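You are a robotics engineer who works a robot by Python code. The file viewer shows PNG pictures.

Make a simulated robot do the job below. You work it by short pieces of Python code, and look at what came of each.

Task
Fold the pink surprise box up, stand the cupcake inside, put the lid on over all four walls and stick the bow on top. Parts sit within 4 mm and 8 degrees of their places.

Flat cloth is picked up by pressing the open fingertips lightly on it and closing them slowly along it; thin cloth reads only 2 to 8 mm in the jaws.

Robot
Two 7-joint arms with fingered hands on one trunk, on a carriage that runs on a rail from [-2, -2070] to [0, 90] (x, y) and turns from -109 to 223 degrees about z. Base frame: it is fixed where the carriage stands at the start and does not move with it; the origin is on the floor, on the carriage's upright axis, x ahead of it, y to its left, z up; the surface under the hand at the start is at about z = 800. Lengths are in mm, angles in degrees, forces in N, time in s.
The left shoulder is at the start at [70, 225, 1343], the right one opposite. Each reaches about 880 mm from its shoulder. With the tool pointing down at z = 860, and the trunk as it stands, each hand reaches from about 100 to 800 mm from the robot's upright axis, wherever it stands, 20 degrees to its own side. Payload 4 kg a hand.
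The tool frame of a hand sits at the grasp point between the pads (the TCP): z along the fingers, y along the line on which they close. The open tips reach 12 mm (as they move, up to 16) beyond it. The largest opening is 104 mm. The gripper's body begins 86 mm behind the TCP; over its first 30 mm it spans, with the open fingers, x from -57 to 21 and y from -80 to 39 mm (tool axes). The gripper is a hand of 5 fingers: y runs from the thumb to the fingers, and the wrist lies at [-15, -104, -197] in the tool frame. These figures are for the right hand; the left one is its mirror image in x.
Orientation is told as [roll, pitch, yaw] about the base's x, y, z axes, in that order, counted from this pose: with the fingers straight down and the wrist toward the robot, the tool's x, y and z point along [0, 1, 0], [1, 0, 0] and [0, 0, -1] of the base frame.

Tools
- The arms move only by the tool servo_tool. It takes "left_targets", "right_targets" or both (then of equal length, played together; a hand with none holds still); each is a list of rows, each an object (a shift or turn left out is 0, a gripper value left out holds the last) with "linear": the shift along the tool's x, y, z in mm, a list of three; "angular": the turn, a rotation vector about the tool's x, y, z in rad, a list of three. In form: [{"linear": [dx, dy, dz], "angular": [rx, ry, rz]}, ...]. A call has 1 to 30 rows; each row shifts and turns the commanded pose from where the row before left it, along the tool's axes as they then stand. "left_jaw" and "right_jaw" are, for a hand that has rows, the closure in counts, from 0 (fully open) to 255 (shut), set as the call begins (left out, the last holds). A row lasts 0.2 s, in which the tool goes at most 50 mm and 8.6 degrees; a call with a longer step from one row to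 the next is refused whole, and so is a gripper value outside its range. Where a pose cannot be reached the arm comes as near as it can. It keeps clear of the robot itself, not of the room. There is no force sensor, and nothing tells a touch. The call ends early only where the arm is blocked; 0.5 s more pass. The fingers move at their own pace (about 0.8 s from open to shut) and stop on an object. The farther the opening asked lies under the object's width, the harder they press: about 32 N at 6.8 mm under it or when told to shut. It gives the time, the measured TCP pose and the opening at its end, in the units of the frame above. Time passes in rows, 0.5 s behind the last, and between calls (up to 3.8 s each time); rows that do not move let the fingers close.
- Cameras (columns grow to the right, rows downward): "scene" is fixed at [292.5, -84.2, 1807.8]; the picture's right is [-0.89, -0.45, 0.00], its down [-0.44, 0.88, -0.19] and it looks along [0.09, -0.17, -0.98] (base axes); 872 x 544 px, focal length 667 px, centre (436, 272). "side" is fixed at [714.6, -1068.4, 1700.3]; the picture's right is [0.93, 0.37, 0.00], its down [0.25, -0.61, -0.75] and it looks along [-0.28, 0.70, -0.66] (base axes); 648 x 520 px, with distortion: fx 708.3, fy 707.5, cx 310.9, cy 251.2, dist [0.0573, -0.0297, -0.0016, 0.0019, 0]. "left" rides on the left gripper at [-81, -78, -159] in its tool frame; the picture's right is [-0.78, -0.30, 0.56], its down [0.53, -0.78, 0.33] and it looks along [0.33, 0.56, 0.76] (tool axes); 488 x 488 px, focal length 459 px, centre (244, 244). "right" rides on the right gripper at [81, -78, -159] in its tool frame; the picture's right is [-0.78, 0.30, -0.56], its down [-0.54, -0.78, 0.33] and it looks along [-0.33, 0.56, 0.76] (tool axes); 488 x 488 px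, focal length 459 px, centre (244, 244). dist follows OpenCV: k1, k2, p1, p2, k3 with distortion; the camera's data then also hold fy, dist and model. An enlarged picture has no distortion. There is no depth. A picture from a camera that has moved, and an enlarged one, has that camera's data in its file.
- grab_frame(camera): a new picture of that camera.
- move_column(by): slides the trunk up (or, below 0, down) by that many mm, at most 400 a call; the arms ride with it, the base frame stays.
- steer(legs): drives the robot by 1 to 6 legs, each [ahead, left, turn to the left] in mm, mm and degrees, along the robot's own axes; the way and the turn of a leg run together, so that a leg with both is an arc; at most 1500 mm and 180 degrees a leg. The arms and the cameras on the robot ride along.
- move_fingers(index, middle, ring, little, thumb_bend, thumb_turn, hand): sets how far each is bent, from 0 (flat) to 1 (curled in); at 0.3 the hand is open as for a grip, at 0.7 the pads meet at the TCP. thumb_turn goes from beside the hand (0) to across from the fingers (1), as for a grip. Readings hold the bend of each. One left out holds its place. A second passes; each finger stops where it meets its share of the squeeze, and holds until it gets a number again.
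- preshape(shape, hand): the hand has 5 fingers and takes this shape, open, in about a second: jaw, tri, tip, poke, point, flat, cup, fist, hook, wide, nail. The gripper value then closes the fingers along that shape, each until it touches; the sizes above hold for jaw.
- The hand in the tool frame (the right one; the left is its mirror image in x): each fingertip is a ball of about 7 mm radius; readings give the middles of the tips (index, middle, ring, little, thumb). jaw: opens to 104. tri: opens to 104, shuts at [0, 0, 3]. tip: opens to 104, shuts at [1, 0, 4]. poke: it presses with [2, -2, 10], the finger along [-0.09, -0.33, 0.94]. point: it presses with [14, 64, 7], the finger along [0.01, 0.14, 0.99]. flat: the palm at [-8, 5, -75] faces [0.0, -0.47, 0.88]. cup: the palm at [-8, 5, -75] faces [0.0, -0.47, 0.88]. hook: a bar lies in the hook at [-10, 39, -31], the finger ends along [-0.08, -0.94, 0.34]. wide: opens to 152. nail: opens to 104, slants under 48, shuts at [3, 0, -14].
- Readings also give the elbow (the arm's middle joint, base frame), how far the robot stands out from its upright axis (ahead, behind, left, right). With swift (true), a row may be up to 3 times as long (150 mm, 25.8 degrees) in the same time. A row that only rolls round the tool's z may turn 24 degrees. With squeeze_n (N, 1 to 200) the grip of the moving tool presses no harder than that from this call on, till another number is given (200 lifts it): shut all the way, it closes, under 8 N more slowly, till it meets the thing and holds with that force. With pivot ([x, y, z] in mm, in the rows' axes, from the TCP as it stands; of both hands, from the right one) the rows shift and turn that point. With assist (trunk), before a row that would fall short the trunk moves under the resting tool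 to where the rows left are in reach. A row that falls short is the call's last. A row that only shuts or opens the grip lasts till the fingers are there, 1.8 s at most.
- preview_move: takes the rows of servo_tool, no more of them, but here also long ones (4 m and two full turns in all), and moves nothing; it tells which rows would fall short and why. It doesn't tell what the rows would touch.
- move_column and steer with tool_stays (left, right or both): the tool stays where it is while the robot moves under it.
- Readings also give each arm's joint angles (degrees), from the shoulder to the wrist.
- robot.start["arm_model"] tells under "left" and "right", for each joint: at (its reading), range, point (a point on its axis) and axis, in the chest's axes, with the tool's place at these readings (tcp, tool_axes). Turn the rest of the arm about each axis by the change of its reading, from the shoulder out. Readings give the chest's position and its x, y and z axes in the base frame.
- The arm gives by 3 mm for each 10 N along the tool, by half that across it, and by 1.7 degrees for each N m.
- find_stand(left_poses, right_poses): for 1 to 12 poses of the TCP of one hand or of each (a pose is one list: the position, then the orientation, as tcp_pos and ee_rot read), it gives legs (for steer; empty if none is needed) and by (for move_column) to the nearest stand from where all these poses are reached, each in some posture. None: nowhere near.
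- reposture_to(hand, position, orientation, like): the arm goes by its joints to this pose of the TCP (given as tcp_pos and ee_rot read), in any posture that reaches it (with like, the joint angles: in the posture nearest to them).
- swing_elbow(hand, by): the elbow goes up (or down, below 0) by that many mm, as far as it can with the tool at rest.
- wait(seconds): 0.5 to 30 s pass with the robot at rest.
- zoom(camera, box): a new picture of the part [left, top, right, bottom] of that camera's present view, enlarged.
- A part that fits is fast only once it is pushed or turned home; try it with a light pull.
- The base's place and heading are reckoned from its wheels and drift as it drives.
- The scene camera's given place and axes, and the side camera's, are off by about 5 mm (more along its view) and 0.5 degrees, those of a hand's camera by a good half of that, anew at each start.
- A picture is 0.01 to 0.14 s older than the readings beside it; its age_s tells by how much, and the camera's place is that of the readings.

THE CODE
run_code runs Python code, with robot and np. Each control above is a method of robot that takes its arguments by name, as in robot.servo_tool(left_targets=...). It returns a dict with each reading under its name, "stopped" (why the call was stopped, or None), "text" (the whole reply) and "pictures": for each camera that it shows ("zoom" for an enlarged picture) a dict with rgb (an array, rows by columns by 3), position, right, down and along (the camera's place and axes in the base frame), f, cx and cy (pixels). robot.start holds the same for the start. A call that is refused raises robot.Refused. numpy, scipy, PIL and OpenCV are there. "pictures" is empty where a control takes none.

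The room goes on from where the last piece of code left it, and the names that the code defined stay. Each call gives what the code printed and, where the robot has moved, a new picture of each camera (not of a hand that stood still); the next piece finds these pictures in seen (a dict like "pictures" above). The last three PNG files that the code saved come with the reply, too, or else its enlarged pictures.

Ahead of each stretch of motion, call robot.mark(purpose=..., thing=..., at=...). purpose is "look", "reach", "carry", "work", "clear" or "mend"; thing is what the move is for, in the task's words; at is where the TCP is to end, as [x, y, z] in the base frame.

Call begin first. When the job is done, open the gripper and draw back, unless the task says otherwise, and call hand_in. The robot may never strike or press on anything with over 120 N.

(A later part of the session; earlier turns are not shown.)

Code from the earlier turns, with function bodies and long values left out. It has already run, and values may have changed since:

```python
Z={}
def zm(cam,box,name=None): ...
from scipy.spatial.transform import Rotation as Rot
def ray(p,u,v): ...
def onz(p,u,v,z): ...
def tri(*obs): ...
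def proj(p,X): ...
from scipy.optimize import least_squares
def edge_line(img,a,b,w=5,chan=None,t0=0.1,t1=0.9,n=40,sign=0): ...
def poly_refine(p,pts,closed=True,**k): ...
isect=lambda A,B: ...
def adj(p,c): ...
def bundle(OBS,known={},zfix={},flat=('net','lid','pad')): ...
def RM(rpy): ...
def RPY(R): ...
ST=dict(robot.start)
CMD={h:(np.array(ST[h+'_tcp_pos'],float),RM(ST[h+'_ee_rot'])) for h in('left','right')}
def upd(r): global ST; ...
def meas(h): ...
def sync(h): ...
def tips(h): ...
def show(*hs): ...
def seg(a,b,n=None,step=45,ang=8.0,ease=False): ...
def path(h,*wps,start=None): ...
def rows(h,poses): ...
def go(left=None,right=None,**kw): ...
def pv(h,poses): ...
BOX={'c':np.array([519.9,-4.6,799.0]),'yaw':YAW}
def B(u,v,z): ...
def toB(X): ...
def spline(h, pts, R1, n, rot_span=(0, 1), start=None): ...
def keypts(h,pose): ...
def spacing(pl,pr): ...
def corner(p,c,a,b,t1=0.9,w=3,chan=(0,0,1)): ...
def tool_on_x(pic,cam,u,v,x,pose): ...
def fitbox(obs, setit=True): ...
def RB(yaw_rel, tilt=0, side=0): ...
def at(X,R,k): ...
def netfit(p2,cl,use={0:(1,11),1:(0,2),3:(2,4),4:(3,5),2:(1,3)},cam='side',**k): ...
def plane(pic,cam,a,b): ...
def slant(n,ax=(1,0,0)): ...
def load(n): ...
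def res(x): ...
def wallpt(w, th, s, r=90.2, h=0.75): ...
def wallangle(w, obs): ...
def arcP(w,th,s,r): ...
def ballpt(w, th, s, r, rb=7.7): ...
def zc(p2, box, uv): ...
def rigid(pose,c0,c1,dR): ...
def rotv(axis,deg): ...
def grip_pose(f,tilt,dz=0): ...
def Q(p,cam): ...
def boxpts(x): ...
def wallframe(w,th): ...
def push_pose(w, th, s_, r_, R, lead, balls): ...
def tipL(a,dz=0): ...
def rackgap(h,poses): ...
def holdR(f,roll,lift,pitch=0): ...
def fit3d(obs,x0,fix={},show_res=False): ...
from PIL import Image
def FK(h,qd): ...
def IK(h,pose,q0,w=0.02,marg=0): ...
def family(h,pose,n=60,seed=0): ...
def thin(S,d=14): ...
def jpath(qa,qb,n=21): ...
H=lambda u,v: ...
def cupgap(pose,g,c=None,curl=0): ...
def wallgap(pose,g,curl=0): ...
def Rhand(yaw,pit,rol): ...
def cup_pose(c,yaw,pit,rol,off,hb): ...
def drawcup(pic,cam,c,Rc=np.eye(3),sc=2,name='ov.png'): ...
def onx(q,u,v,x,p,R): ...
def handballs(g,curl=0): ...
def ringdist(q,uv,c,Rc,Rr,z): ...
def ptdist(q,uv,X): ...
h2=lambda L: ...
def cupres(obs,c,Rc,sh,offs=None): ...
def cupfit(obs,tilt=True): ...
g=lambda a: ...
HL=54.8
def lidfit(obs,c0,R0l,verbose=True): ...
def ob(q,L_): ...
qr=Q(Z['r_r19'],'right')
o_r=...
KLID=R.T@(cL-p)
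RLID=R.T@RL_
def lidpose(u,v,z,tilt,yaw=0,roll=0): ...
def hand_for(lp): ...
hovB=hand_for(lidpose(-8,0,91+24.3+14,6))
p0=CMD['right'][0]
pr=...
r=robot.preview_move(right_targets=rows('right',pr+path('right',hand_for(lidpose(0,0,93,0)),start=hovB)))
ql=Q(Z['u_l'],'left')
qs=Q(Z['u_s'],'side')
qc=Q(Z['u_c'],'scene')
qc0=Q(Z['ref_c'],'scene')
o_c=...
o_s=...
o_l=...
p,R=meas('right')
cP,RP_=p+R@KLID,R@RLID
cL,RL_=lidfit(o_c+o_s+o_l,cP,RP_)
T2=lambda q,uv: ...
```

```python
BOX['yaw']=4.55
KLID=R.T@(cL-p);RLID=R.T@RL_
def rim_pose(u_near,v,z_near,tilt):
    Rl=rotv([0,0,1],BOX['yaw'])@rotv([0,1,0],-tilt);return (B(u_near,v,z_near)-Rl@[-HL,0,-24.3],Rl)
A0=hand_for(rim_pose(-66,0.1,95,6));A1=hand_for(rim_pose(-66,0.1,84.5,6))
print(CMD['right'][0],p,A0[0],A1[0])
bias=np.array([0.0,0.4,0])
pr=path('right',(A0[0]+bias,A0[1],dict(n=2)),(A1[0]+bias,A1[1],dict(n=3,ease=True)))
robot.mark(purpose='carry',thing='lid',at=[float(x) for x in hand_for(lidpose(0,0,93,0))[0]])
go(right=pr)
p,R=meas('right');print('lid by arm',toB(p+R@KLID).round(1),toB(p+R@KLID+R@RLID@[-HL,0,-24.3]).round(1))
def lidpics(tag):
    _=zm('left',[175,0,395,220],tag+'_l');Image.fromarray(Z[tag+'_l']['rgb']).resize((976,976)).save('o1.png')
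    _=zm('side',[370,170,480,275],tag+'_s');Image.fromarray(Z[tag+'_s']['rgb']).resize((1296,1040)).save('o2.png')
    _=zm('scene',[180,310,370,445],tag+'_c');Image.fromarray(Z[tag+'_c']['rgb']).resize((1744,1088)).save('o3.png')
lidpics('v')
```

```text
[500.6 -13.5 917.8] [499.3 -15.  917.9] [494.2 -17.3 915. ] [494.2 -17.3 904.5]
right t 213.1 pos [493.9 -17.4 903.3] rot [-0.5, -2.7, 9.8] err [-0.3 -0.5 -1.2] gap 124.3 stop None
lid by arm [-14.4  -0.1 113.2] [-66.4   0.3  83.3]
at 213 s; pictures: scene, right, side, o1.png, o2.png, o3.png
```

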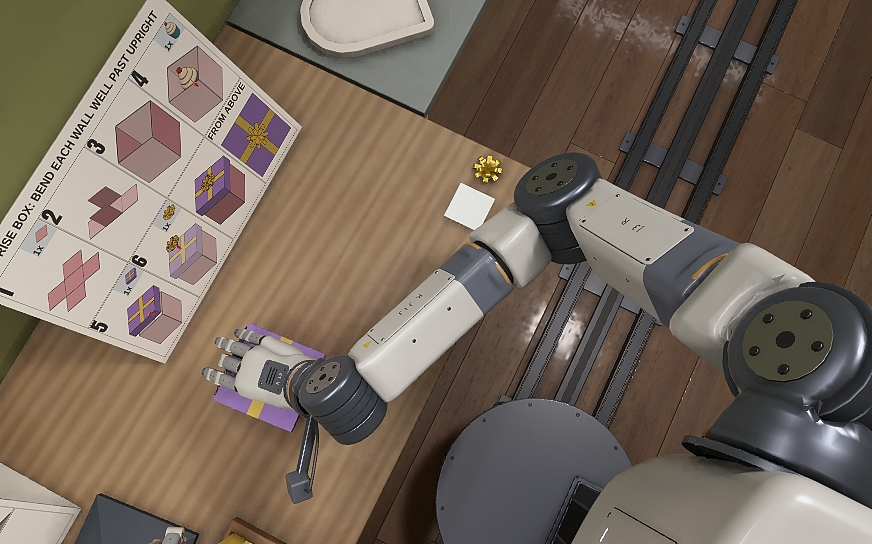

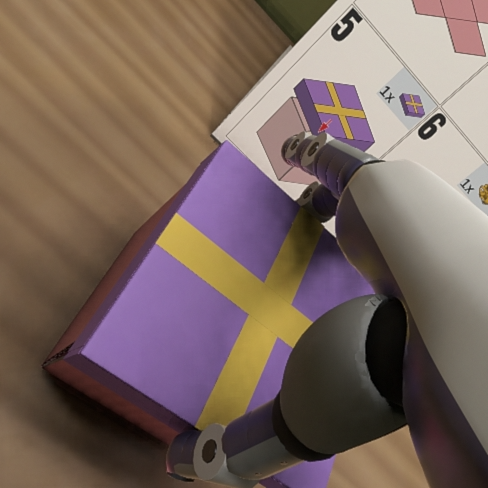

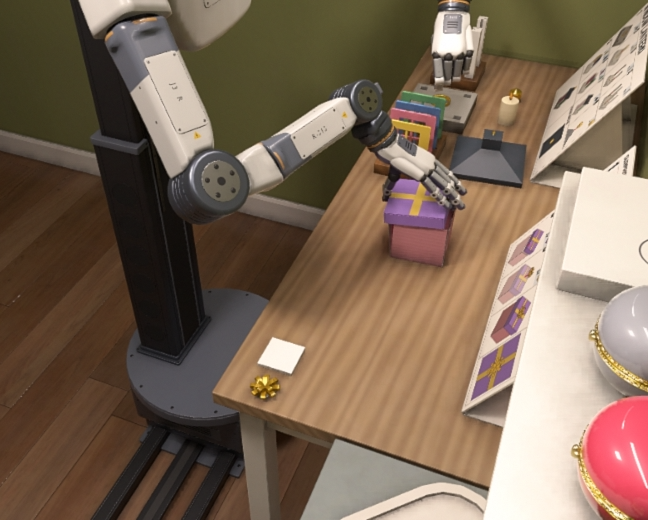

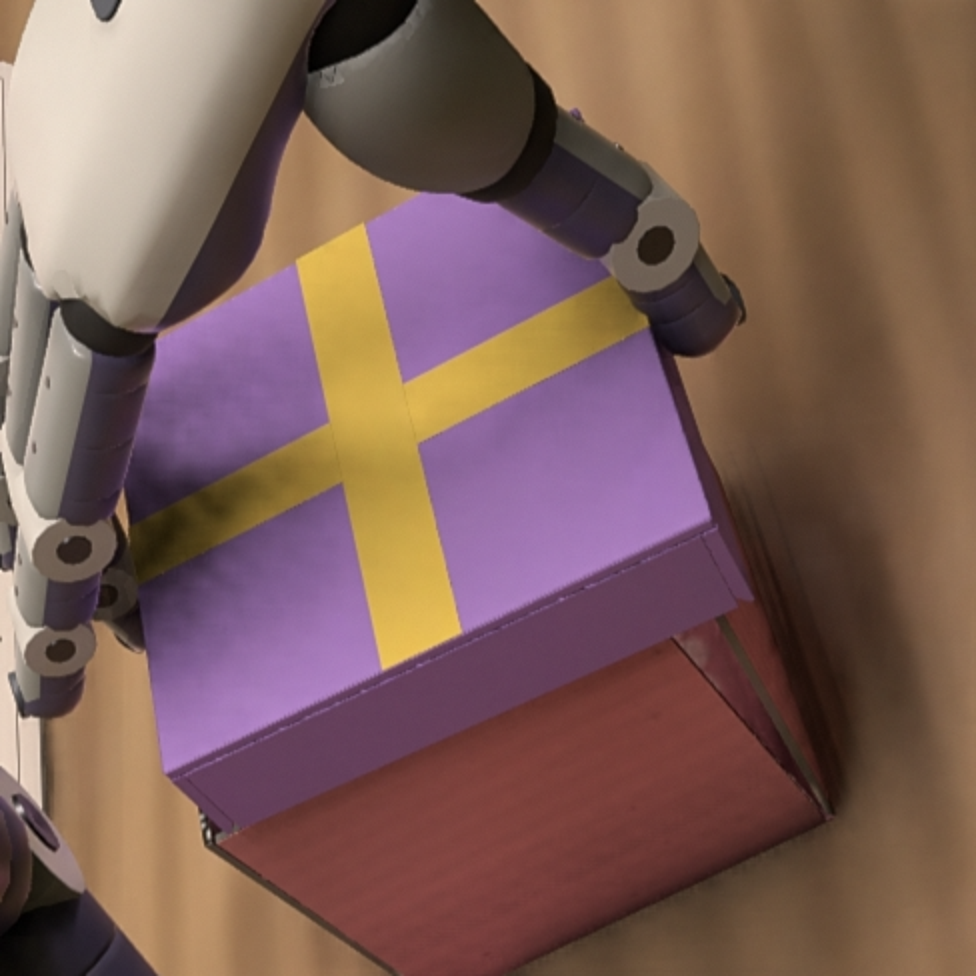

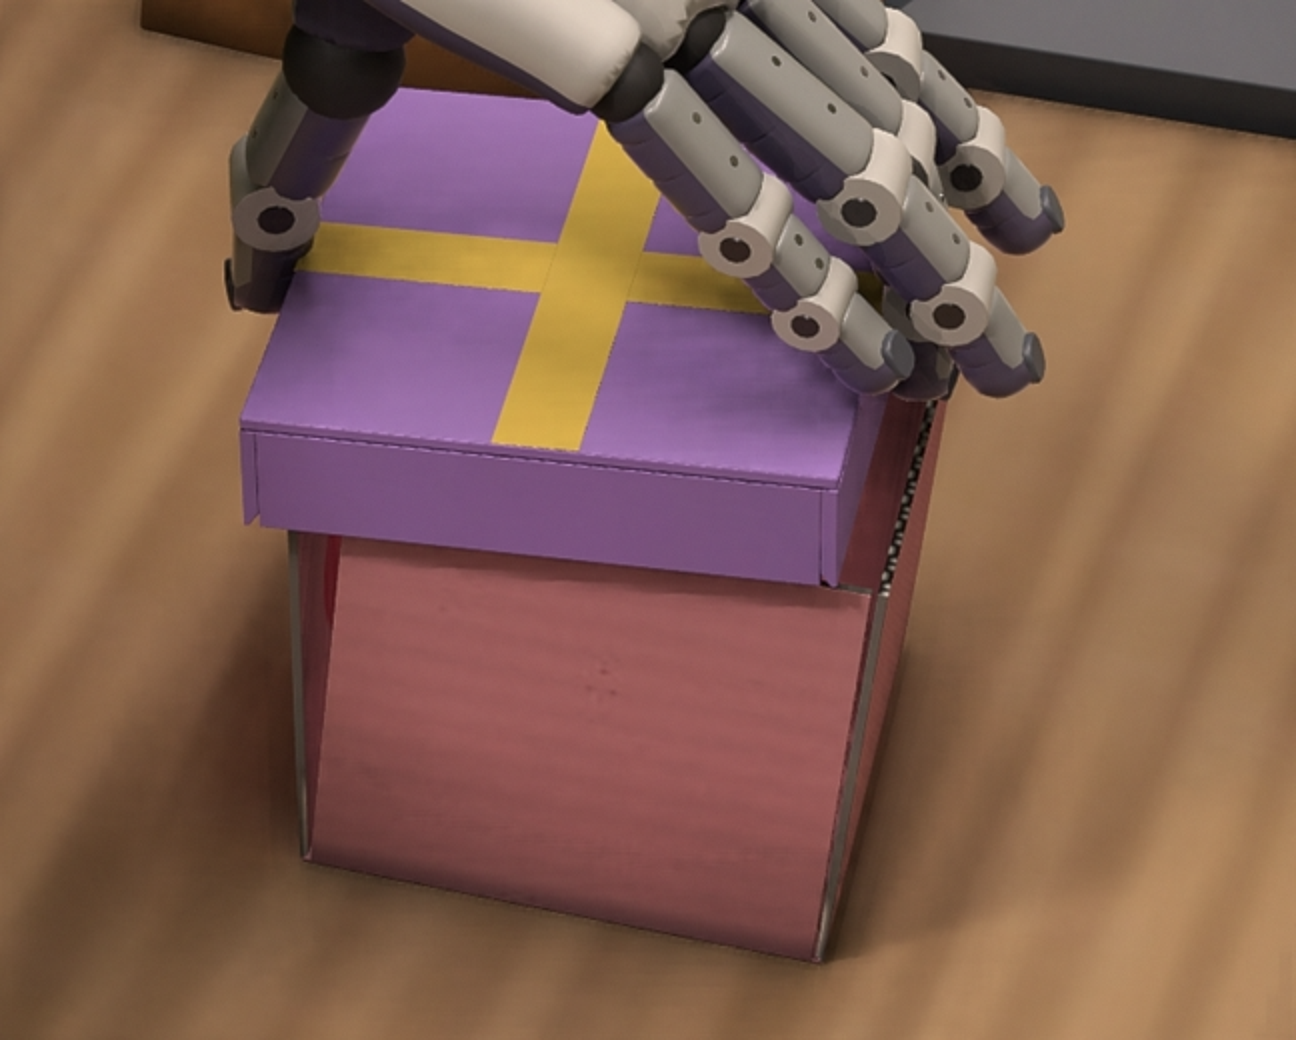

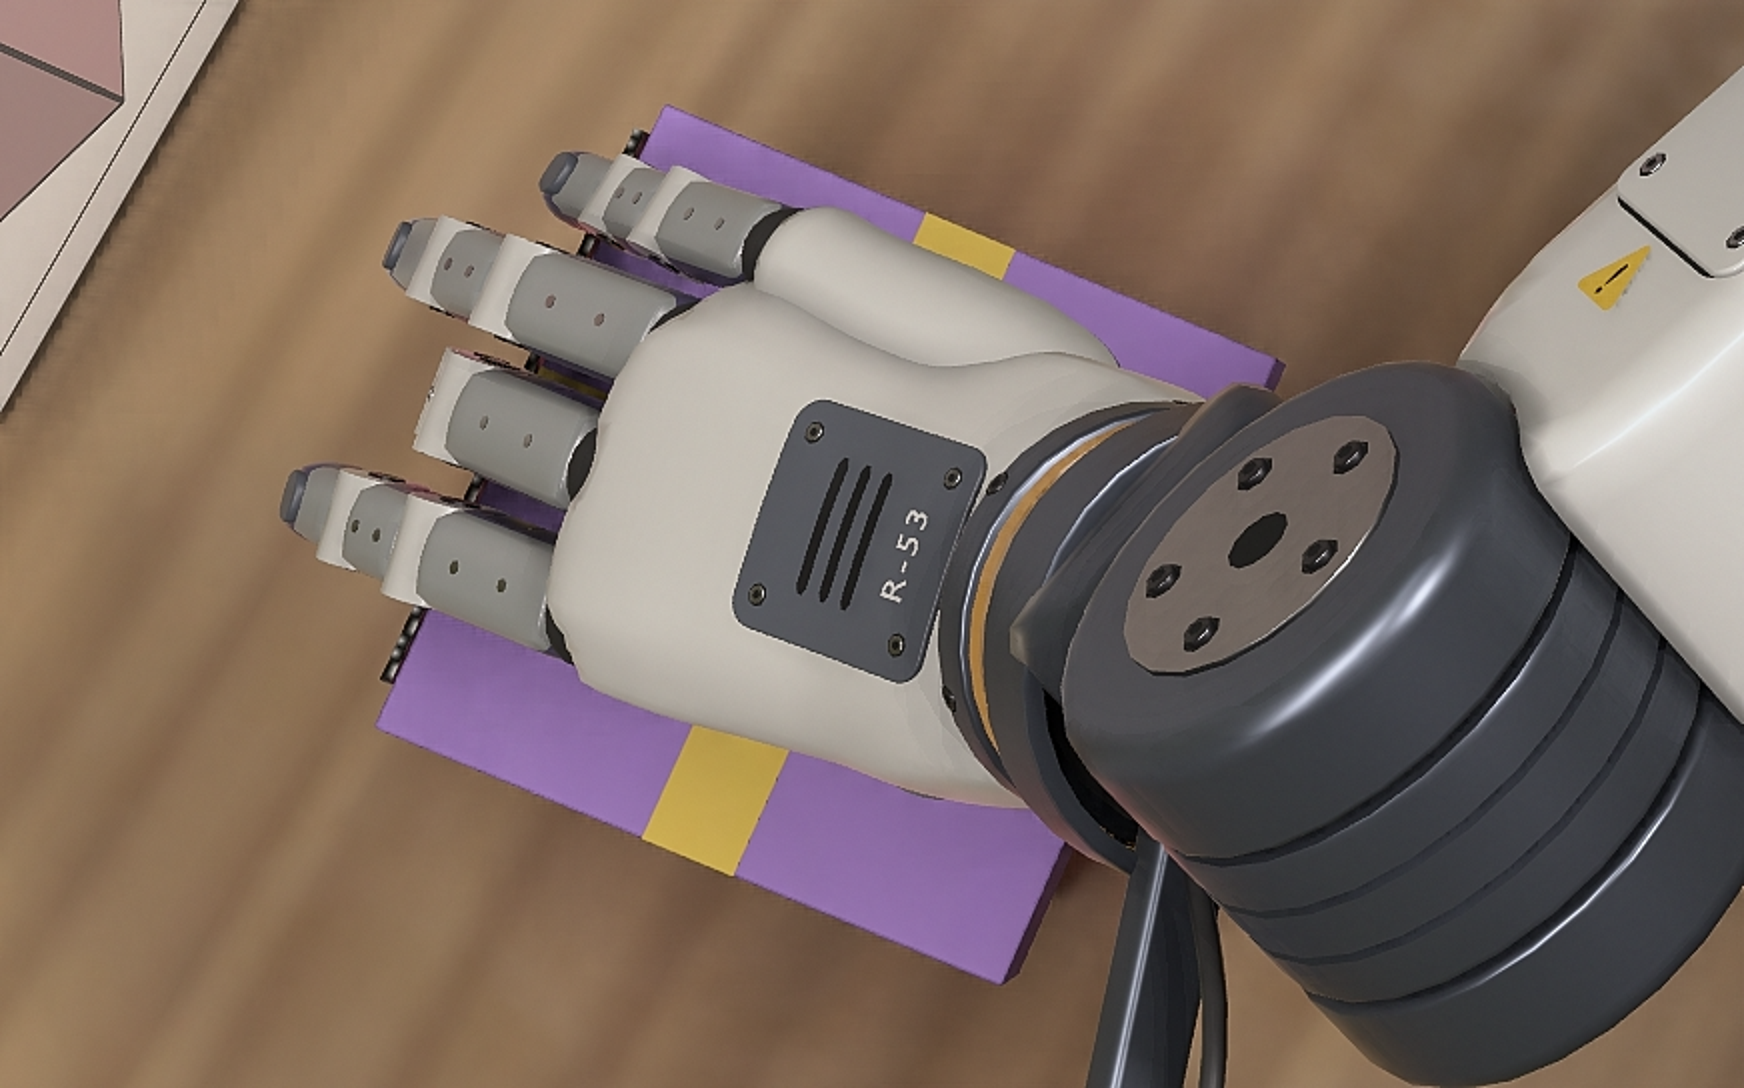

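```python
w1=hand_for(rim_pose(-54.2,0.1,84.5,6));w2=hand_for(rim_pose(-54.3,0.1,82.5,0))
pr=path('right',(w1[0]+bias,w1[1],dict(n=4,ease=True)),(w1[0]+bias,w1[1],dict(n=1)))
pr+=[(lambda w:(w[0]+bias,w[1]))(hand_for(rim_pose(-54.3,0.1,84.5-2*f,6*(1-f)))) for f in (0.15,0.4,0.65,0.87,1.0)]
robot.mark(purpose='work',thing='lid',at=[float(x) for x in pr[-1][0]])
go(right=pr)
p,R=meas('right');print('lid by arm',toB(p+R@KLID).round(1),ST['right_fingertips'])
lidpics('w')
```

```text
right t 215.4 pos [507.9 -16.6 899.7] rot [-0.2, 3.3, 10.2] err [ 0.2 -0.8  1.5] gap 124.3 stop None
lid by arm [  0.7  -0.3 108.2] [[11.4, 90.6, -18.2], [-11.1, 75.2, 0.5], [-30.7, 89.2, -14.9], [-48.5, 66.7, -26.0], [-0.6, -46.7, 2.2]]
at 215 s; pictures: scene, right, side, o1.png, o2.png, o3.png
```

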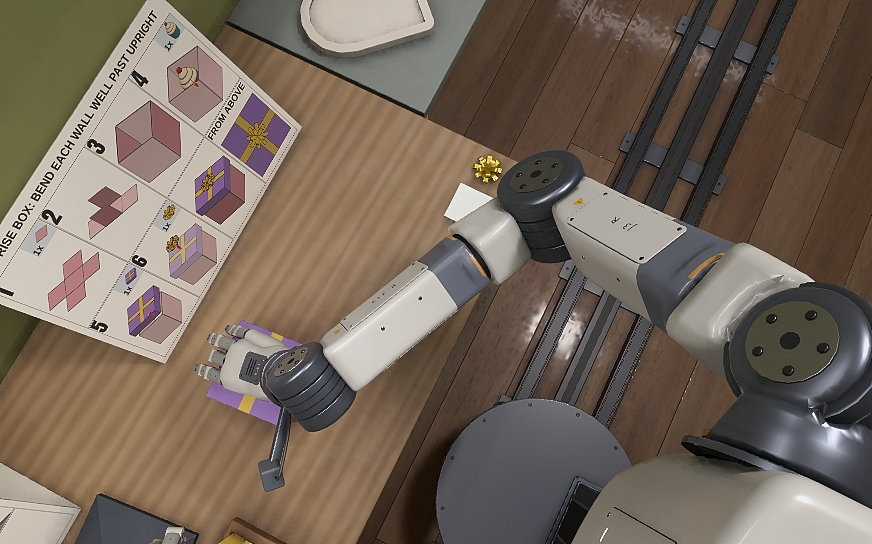

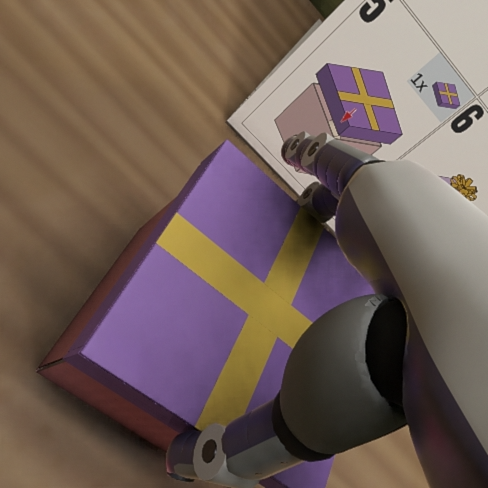

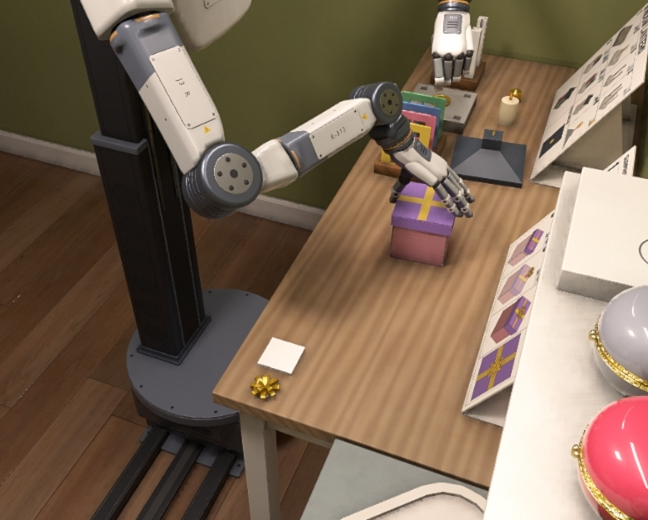

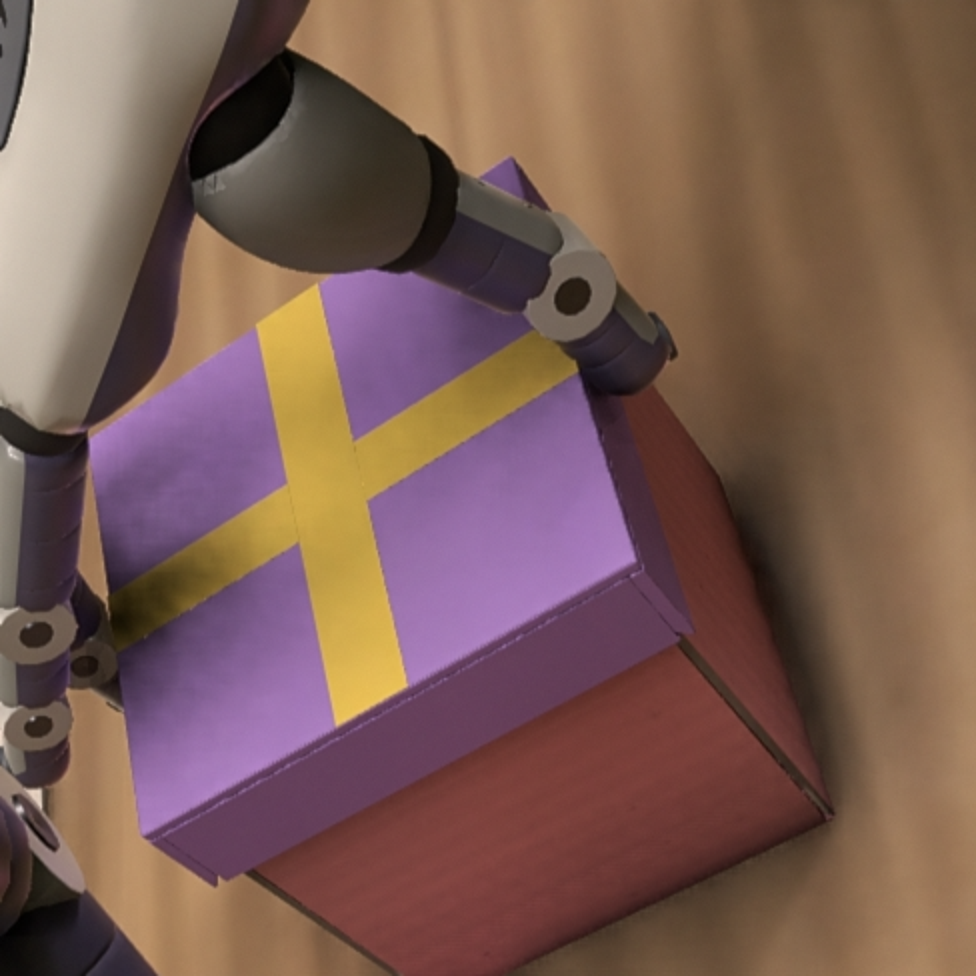

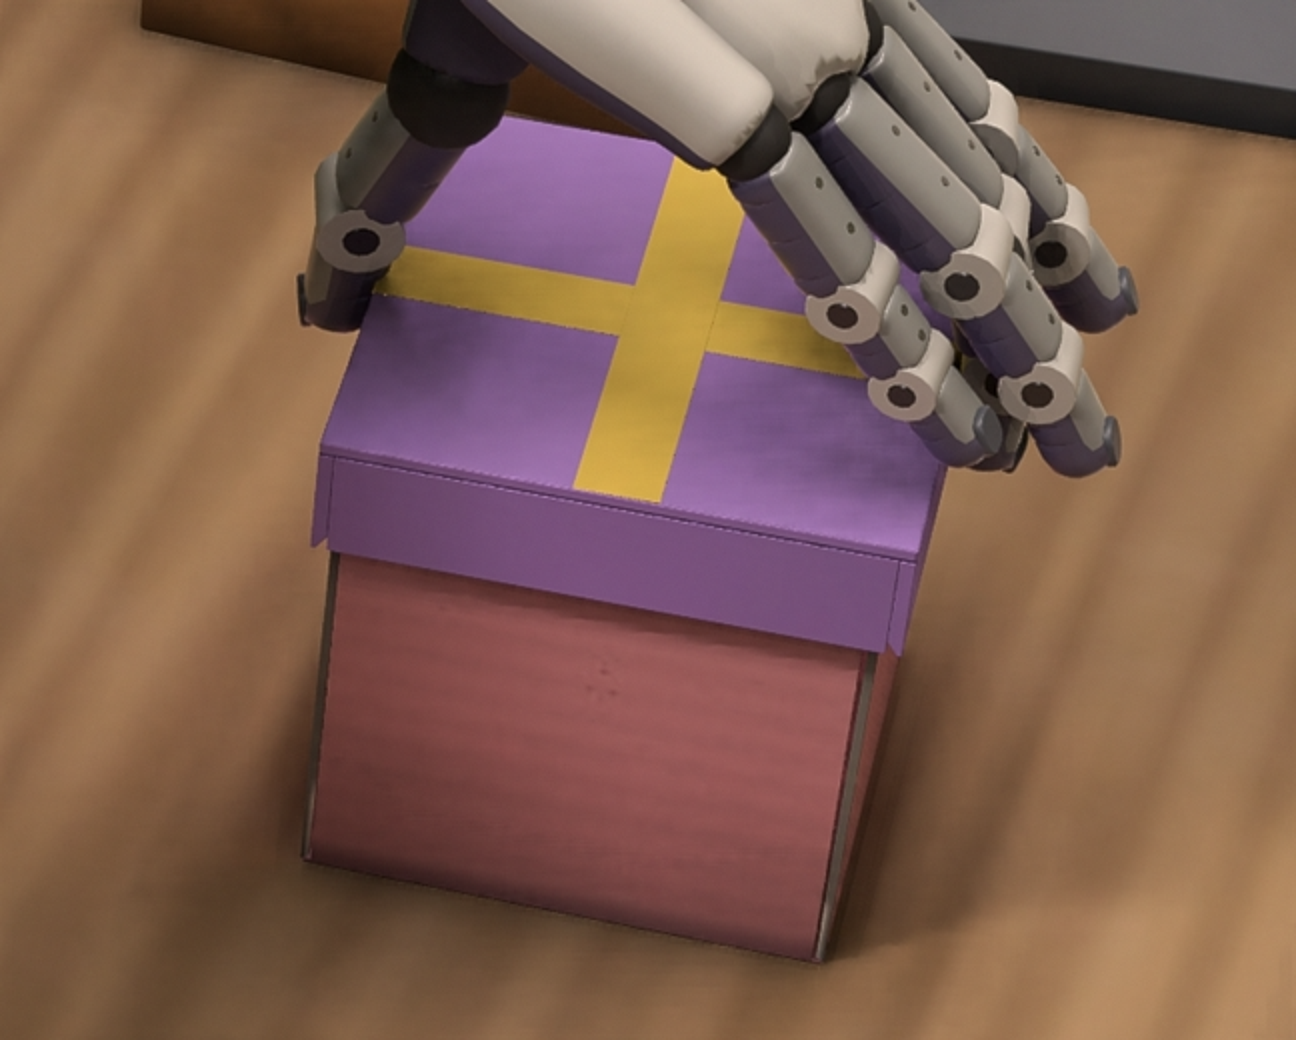

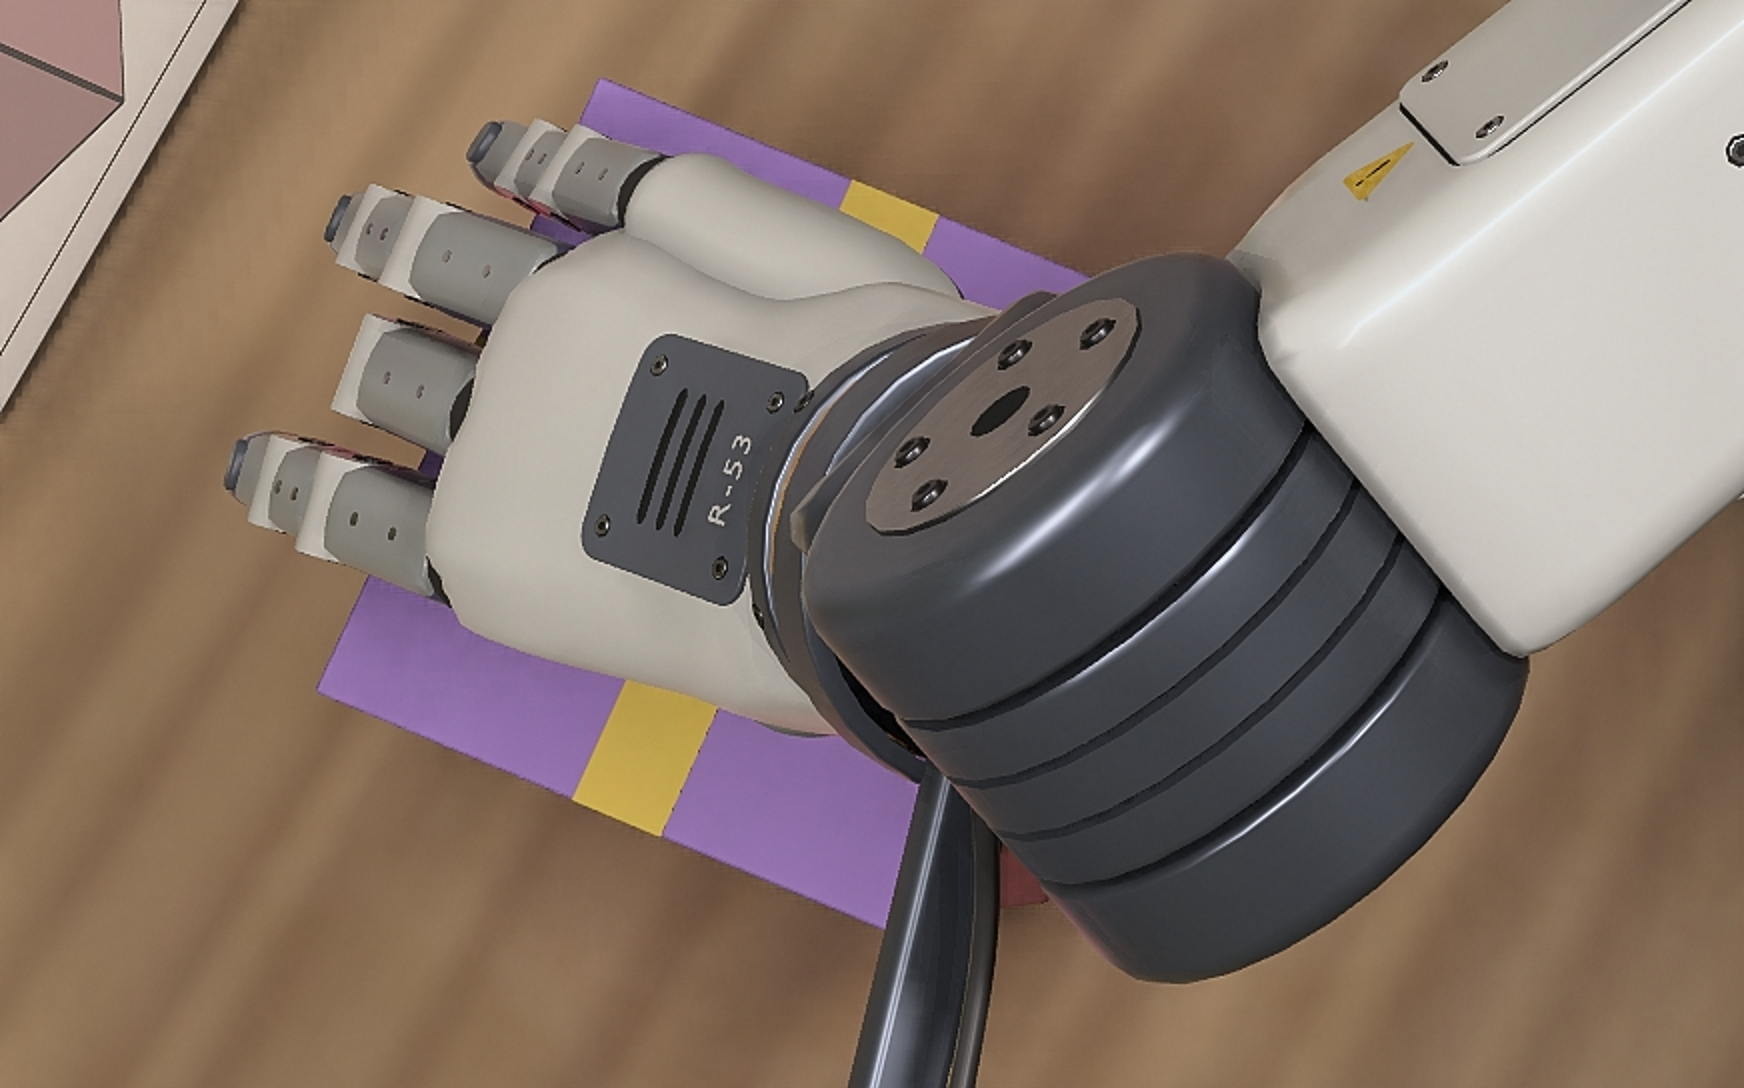

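```python
ql=Q(Z['w_l'],'left');qs=Q(Z['w_s'],'side');qc=Q(Z['w_c'],'scene')
o_c=ob(qc,[((HL,-HL,0),(601,78)),((HL,HL,0),(317,690)),((8,HL,0),(572,798)),((-8,HL,0),(661,836)),((8,-HL,0),(851,179)),((-8,-HL,0),(940,215))])
o_s=ob(qs,[((-HL,-HL,0),(320,444)),((HL,-HL,0),(917,554)),((-HL,-HL,-24.3),(311,548)),((HL,-HL,-24.3),(902,657)),((-8,-HL,0),(574,487)),((8,-HL,0),(661,503)),((-8,-8,0),(616,336)),((8,-8,0),(704,352)),((-8,8,0),(632,287)),((8,8,0),(719,302))])
o_l=ob(ql,[((-HL,HL,0),(639,563)),((HL,HL,0),(141,836)),((HL,HL,-24.3),(217,887)),((-HL,HL,-24.3),(695,635)),((-8,HL,0),(409,687)),((8,HL,0),(336,728)),((-8,-HL,0),(318,283)),((8,-HL,0),(256,325)),((-8,8,0),(367,500)),((8,8,0),(298,542)),((-8,-8,0),(354,443)),((8,-8,0),(288,485)),((-HL,-HL,0),(513,156))])
cL,RL_=lidfit(o_c+o_s+o_l,p+R@KLID,R@RLID);tb_=toB(cL);print(tb_.round(1))
dxy=B(-tb_[0],-tb_[1],0)-B(0,0,0);dxy=np.clip(dxy,-1.5,1.5)*0.7
pc_,Rc_=CMD['right'];dz=(pc_[2]-p[2])+(tb_[2]-93.0)
print('down by',dz,dxy)
pr=[(pc_+dxy*min(1,2*f)+[0,0,-(dz+2.5)*f],Rc_) for f in (0.12,0.35,0.58,0.76,0.88,0.96,1,1)]
robot.mark(purpose='work',thing='lid',at=[float(x) for x in pr[-1][0]])
go(right=pr)
p,R=meas('right');print('lid by arm',toB(p+R@KLID).round(1),ST['right_fingertips'])
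lidpics('x')
```

```text
lid [522.2 -20.6 907.2] [ 0.3 -0.3  4.7] res [0.3 0.2 0.5 0.4 0.6 0.2 0.1 0.5 0.3 0.5 0.6 0.5 0.6 0.2 0.4 0.2 0.4 0.8 1.2 0.5 0.2 0.1 0.2 0.1 0.4 0.3 0.1 0.1 0.6]
[  1.1  -0.8 106.8]
down by 12.353949101109947 [-0.8  0.5  0. ]
right t 217.1 pos [507.4 -16.2 883.8] rot [-0.2, 3.2, 10.2] err [ 0.5 -0.9  0.4] gap 124.3 stop None
lid by arm [ 0.2  0.2 92.4] [[11.4, 90.6, -18.2], [-11.1, 75.2, 0.5], [-30.7, 89.2, -14.9], [-48.5, 66.7, -26.0], [-0.6, -46.7, 2.2]]
at 217 s; pictures: scene, right, side, o1.png, o2.png, o3.png
```

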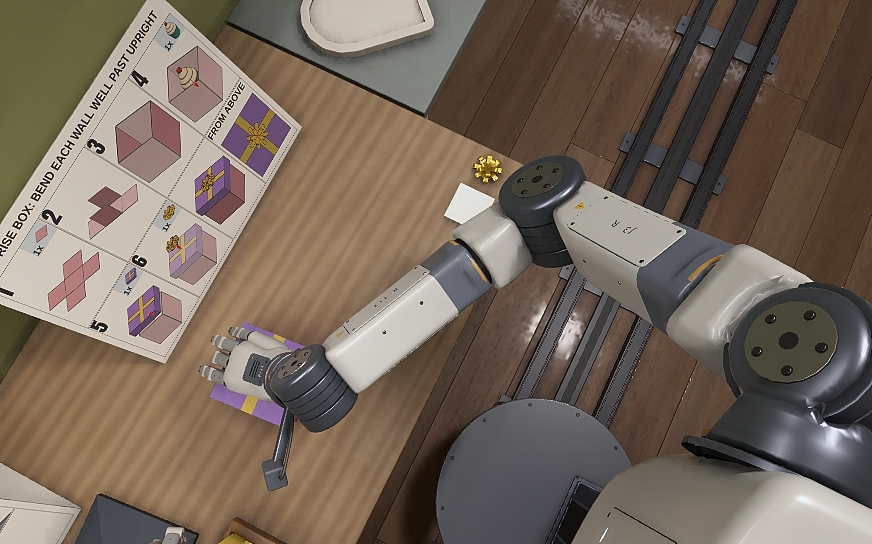

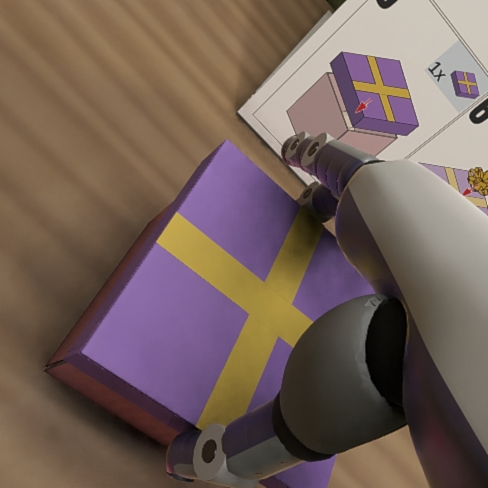

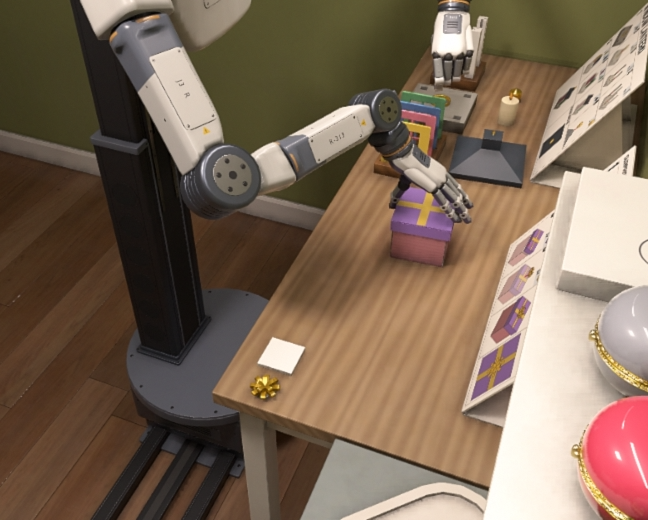

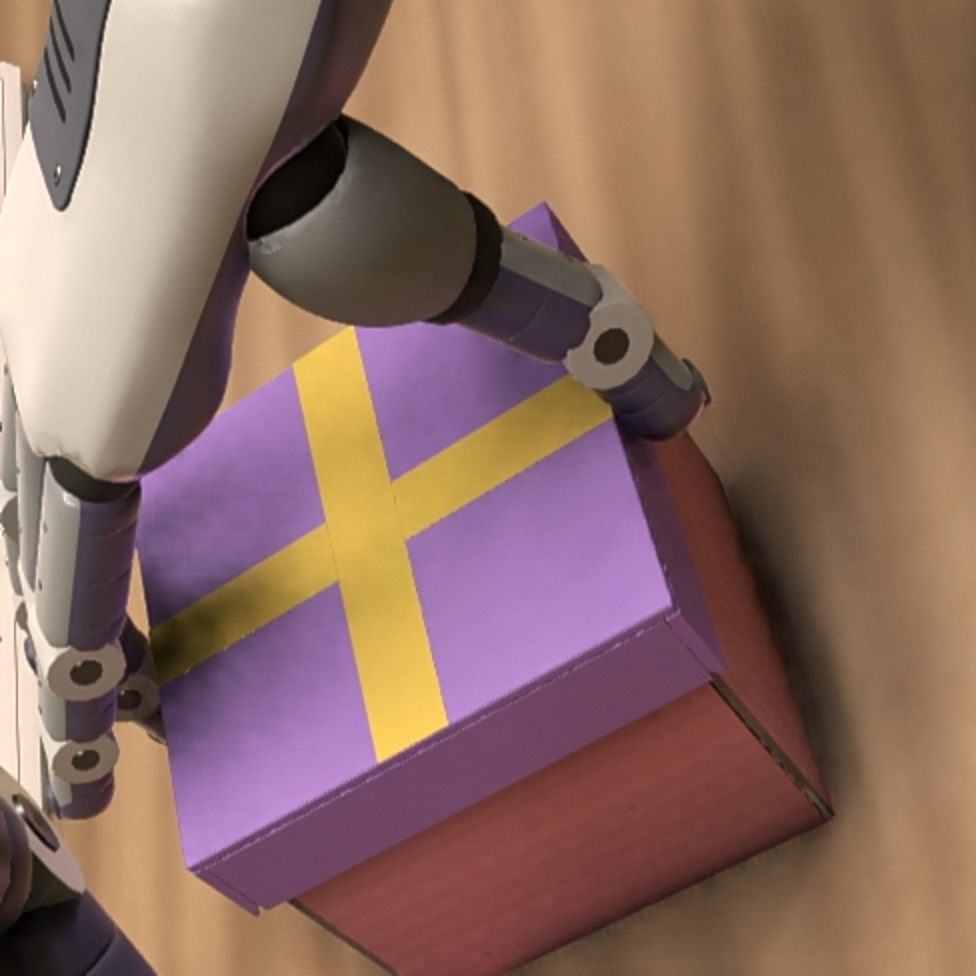

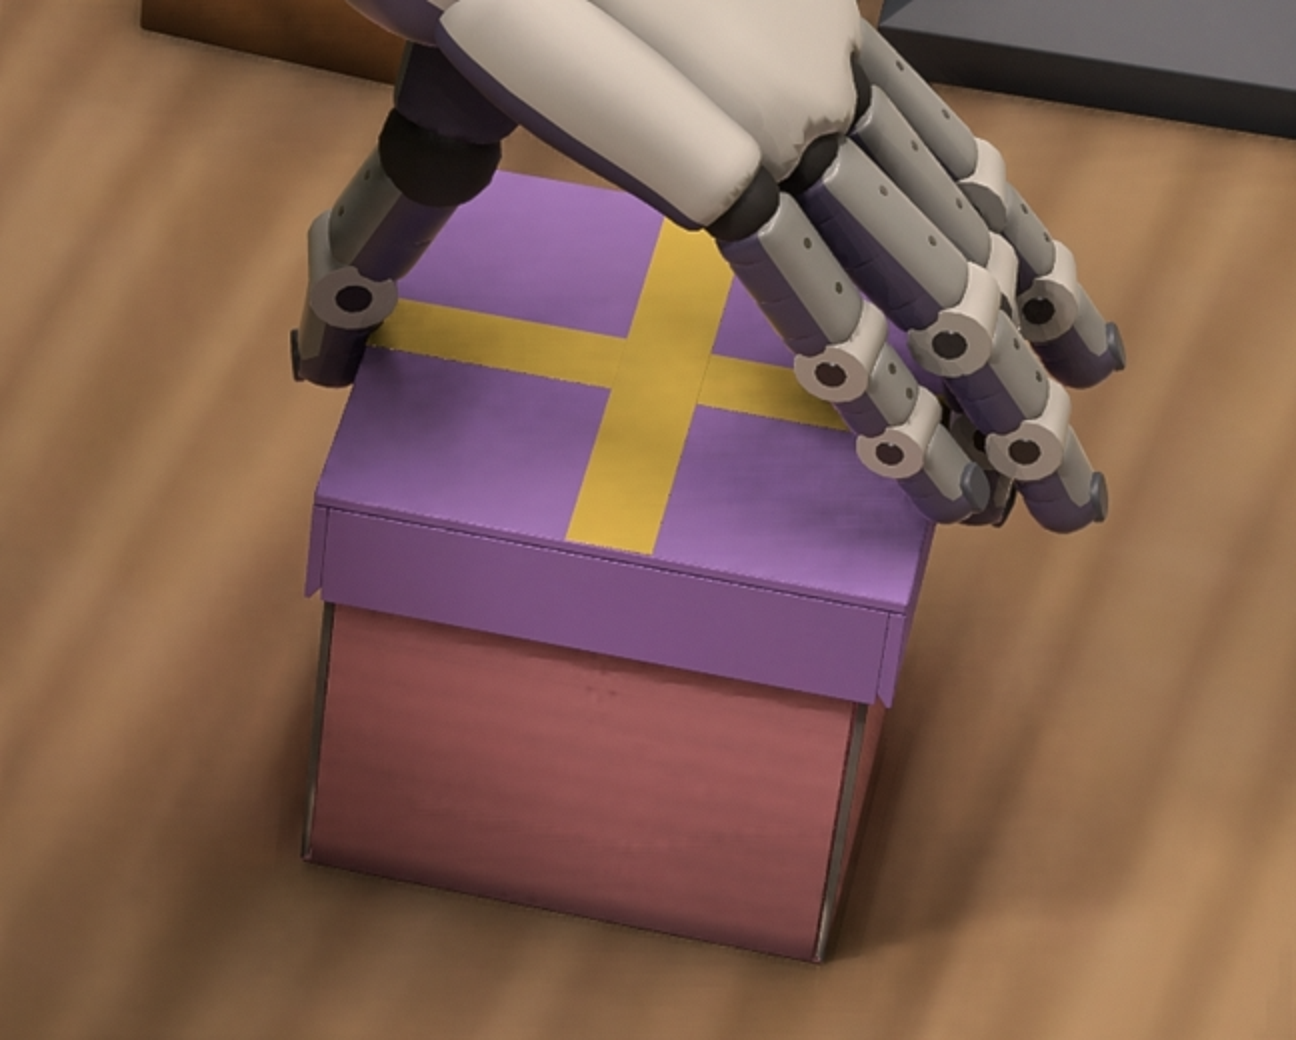

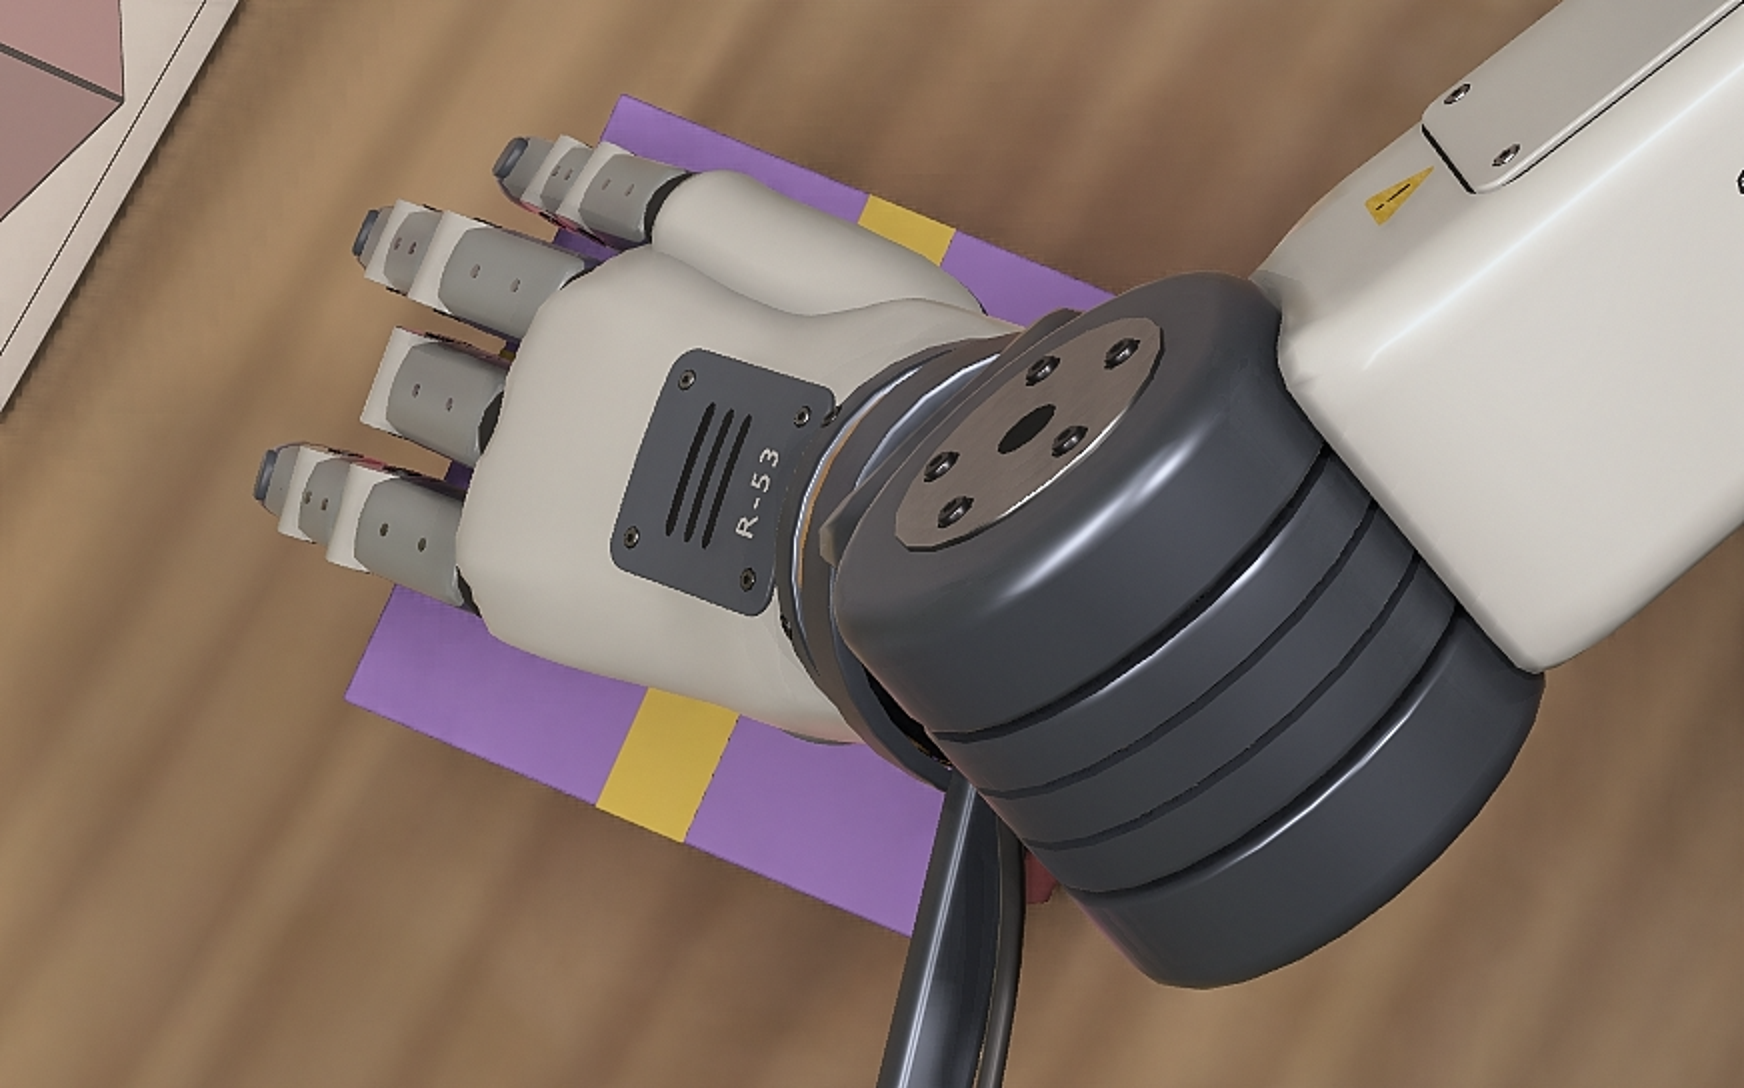

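```python
import inspect
print(BOX); print(CMD)
lidpics('y')
```

```text
{'c': array([521. , -19.9, 800.4]), 'yaw': 4.55}
{'left': (array([ 470.,  205., 1015.]), array([[ 1. ,  0.3,  0. ],
       [ 0.3, -1. ,  0. ],
       [ 0. ,  0. , -1. ]])), 'right': (array([506.9, -15.3, 883.4]), array([[-0.2,  1. , -0.1],
       [ 1. ,  0.2, -0. ],
       [-0. , -0.1, -1. ]]))}
at 217 s; pictures: o1.png, o2.png, o3.png
```

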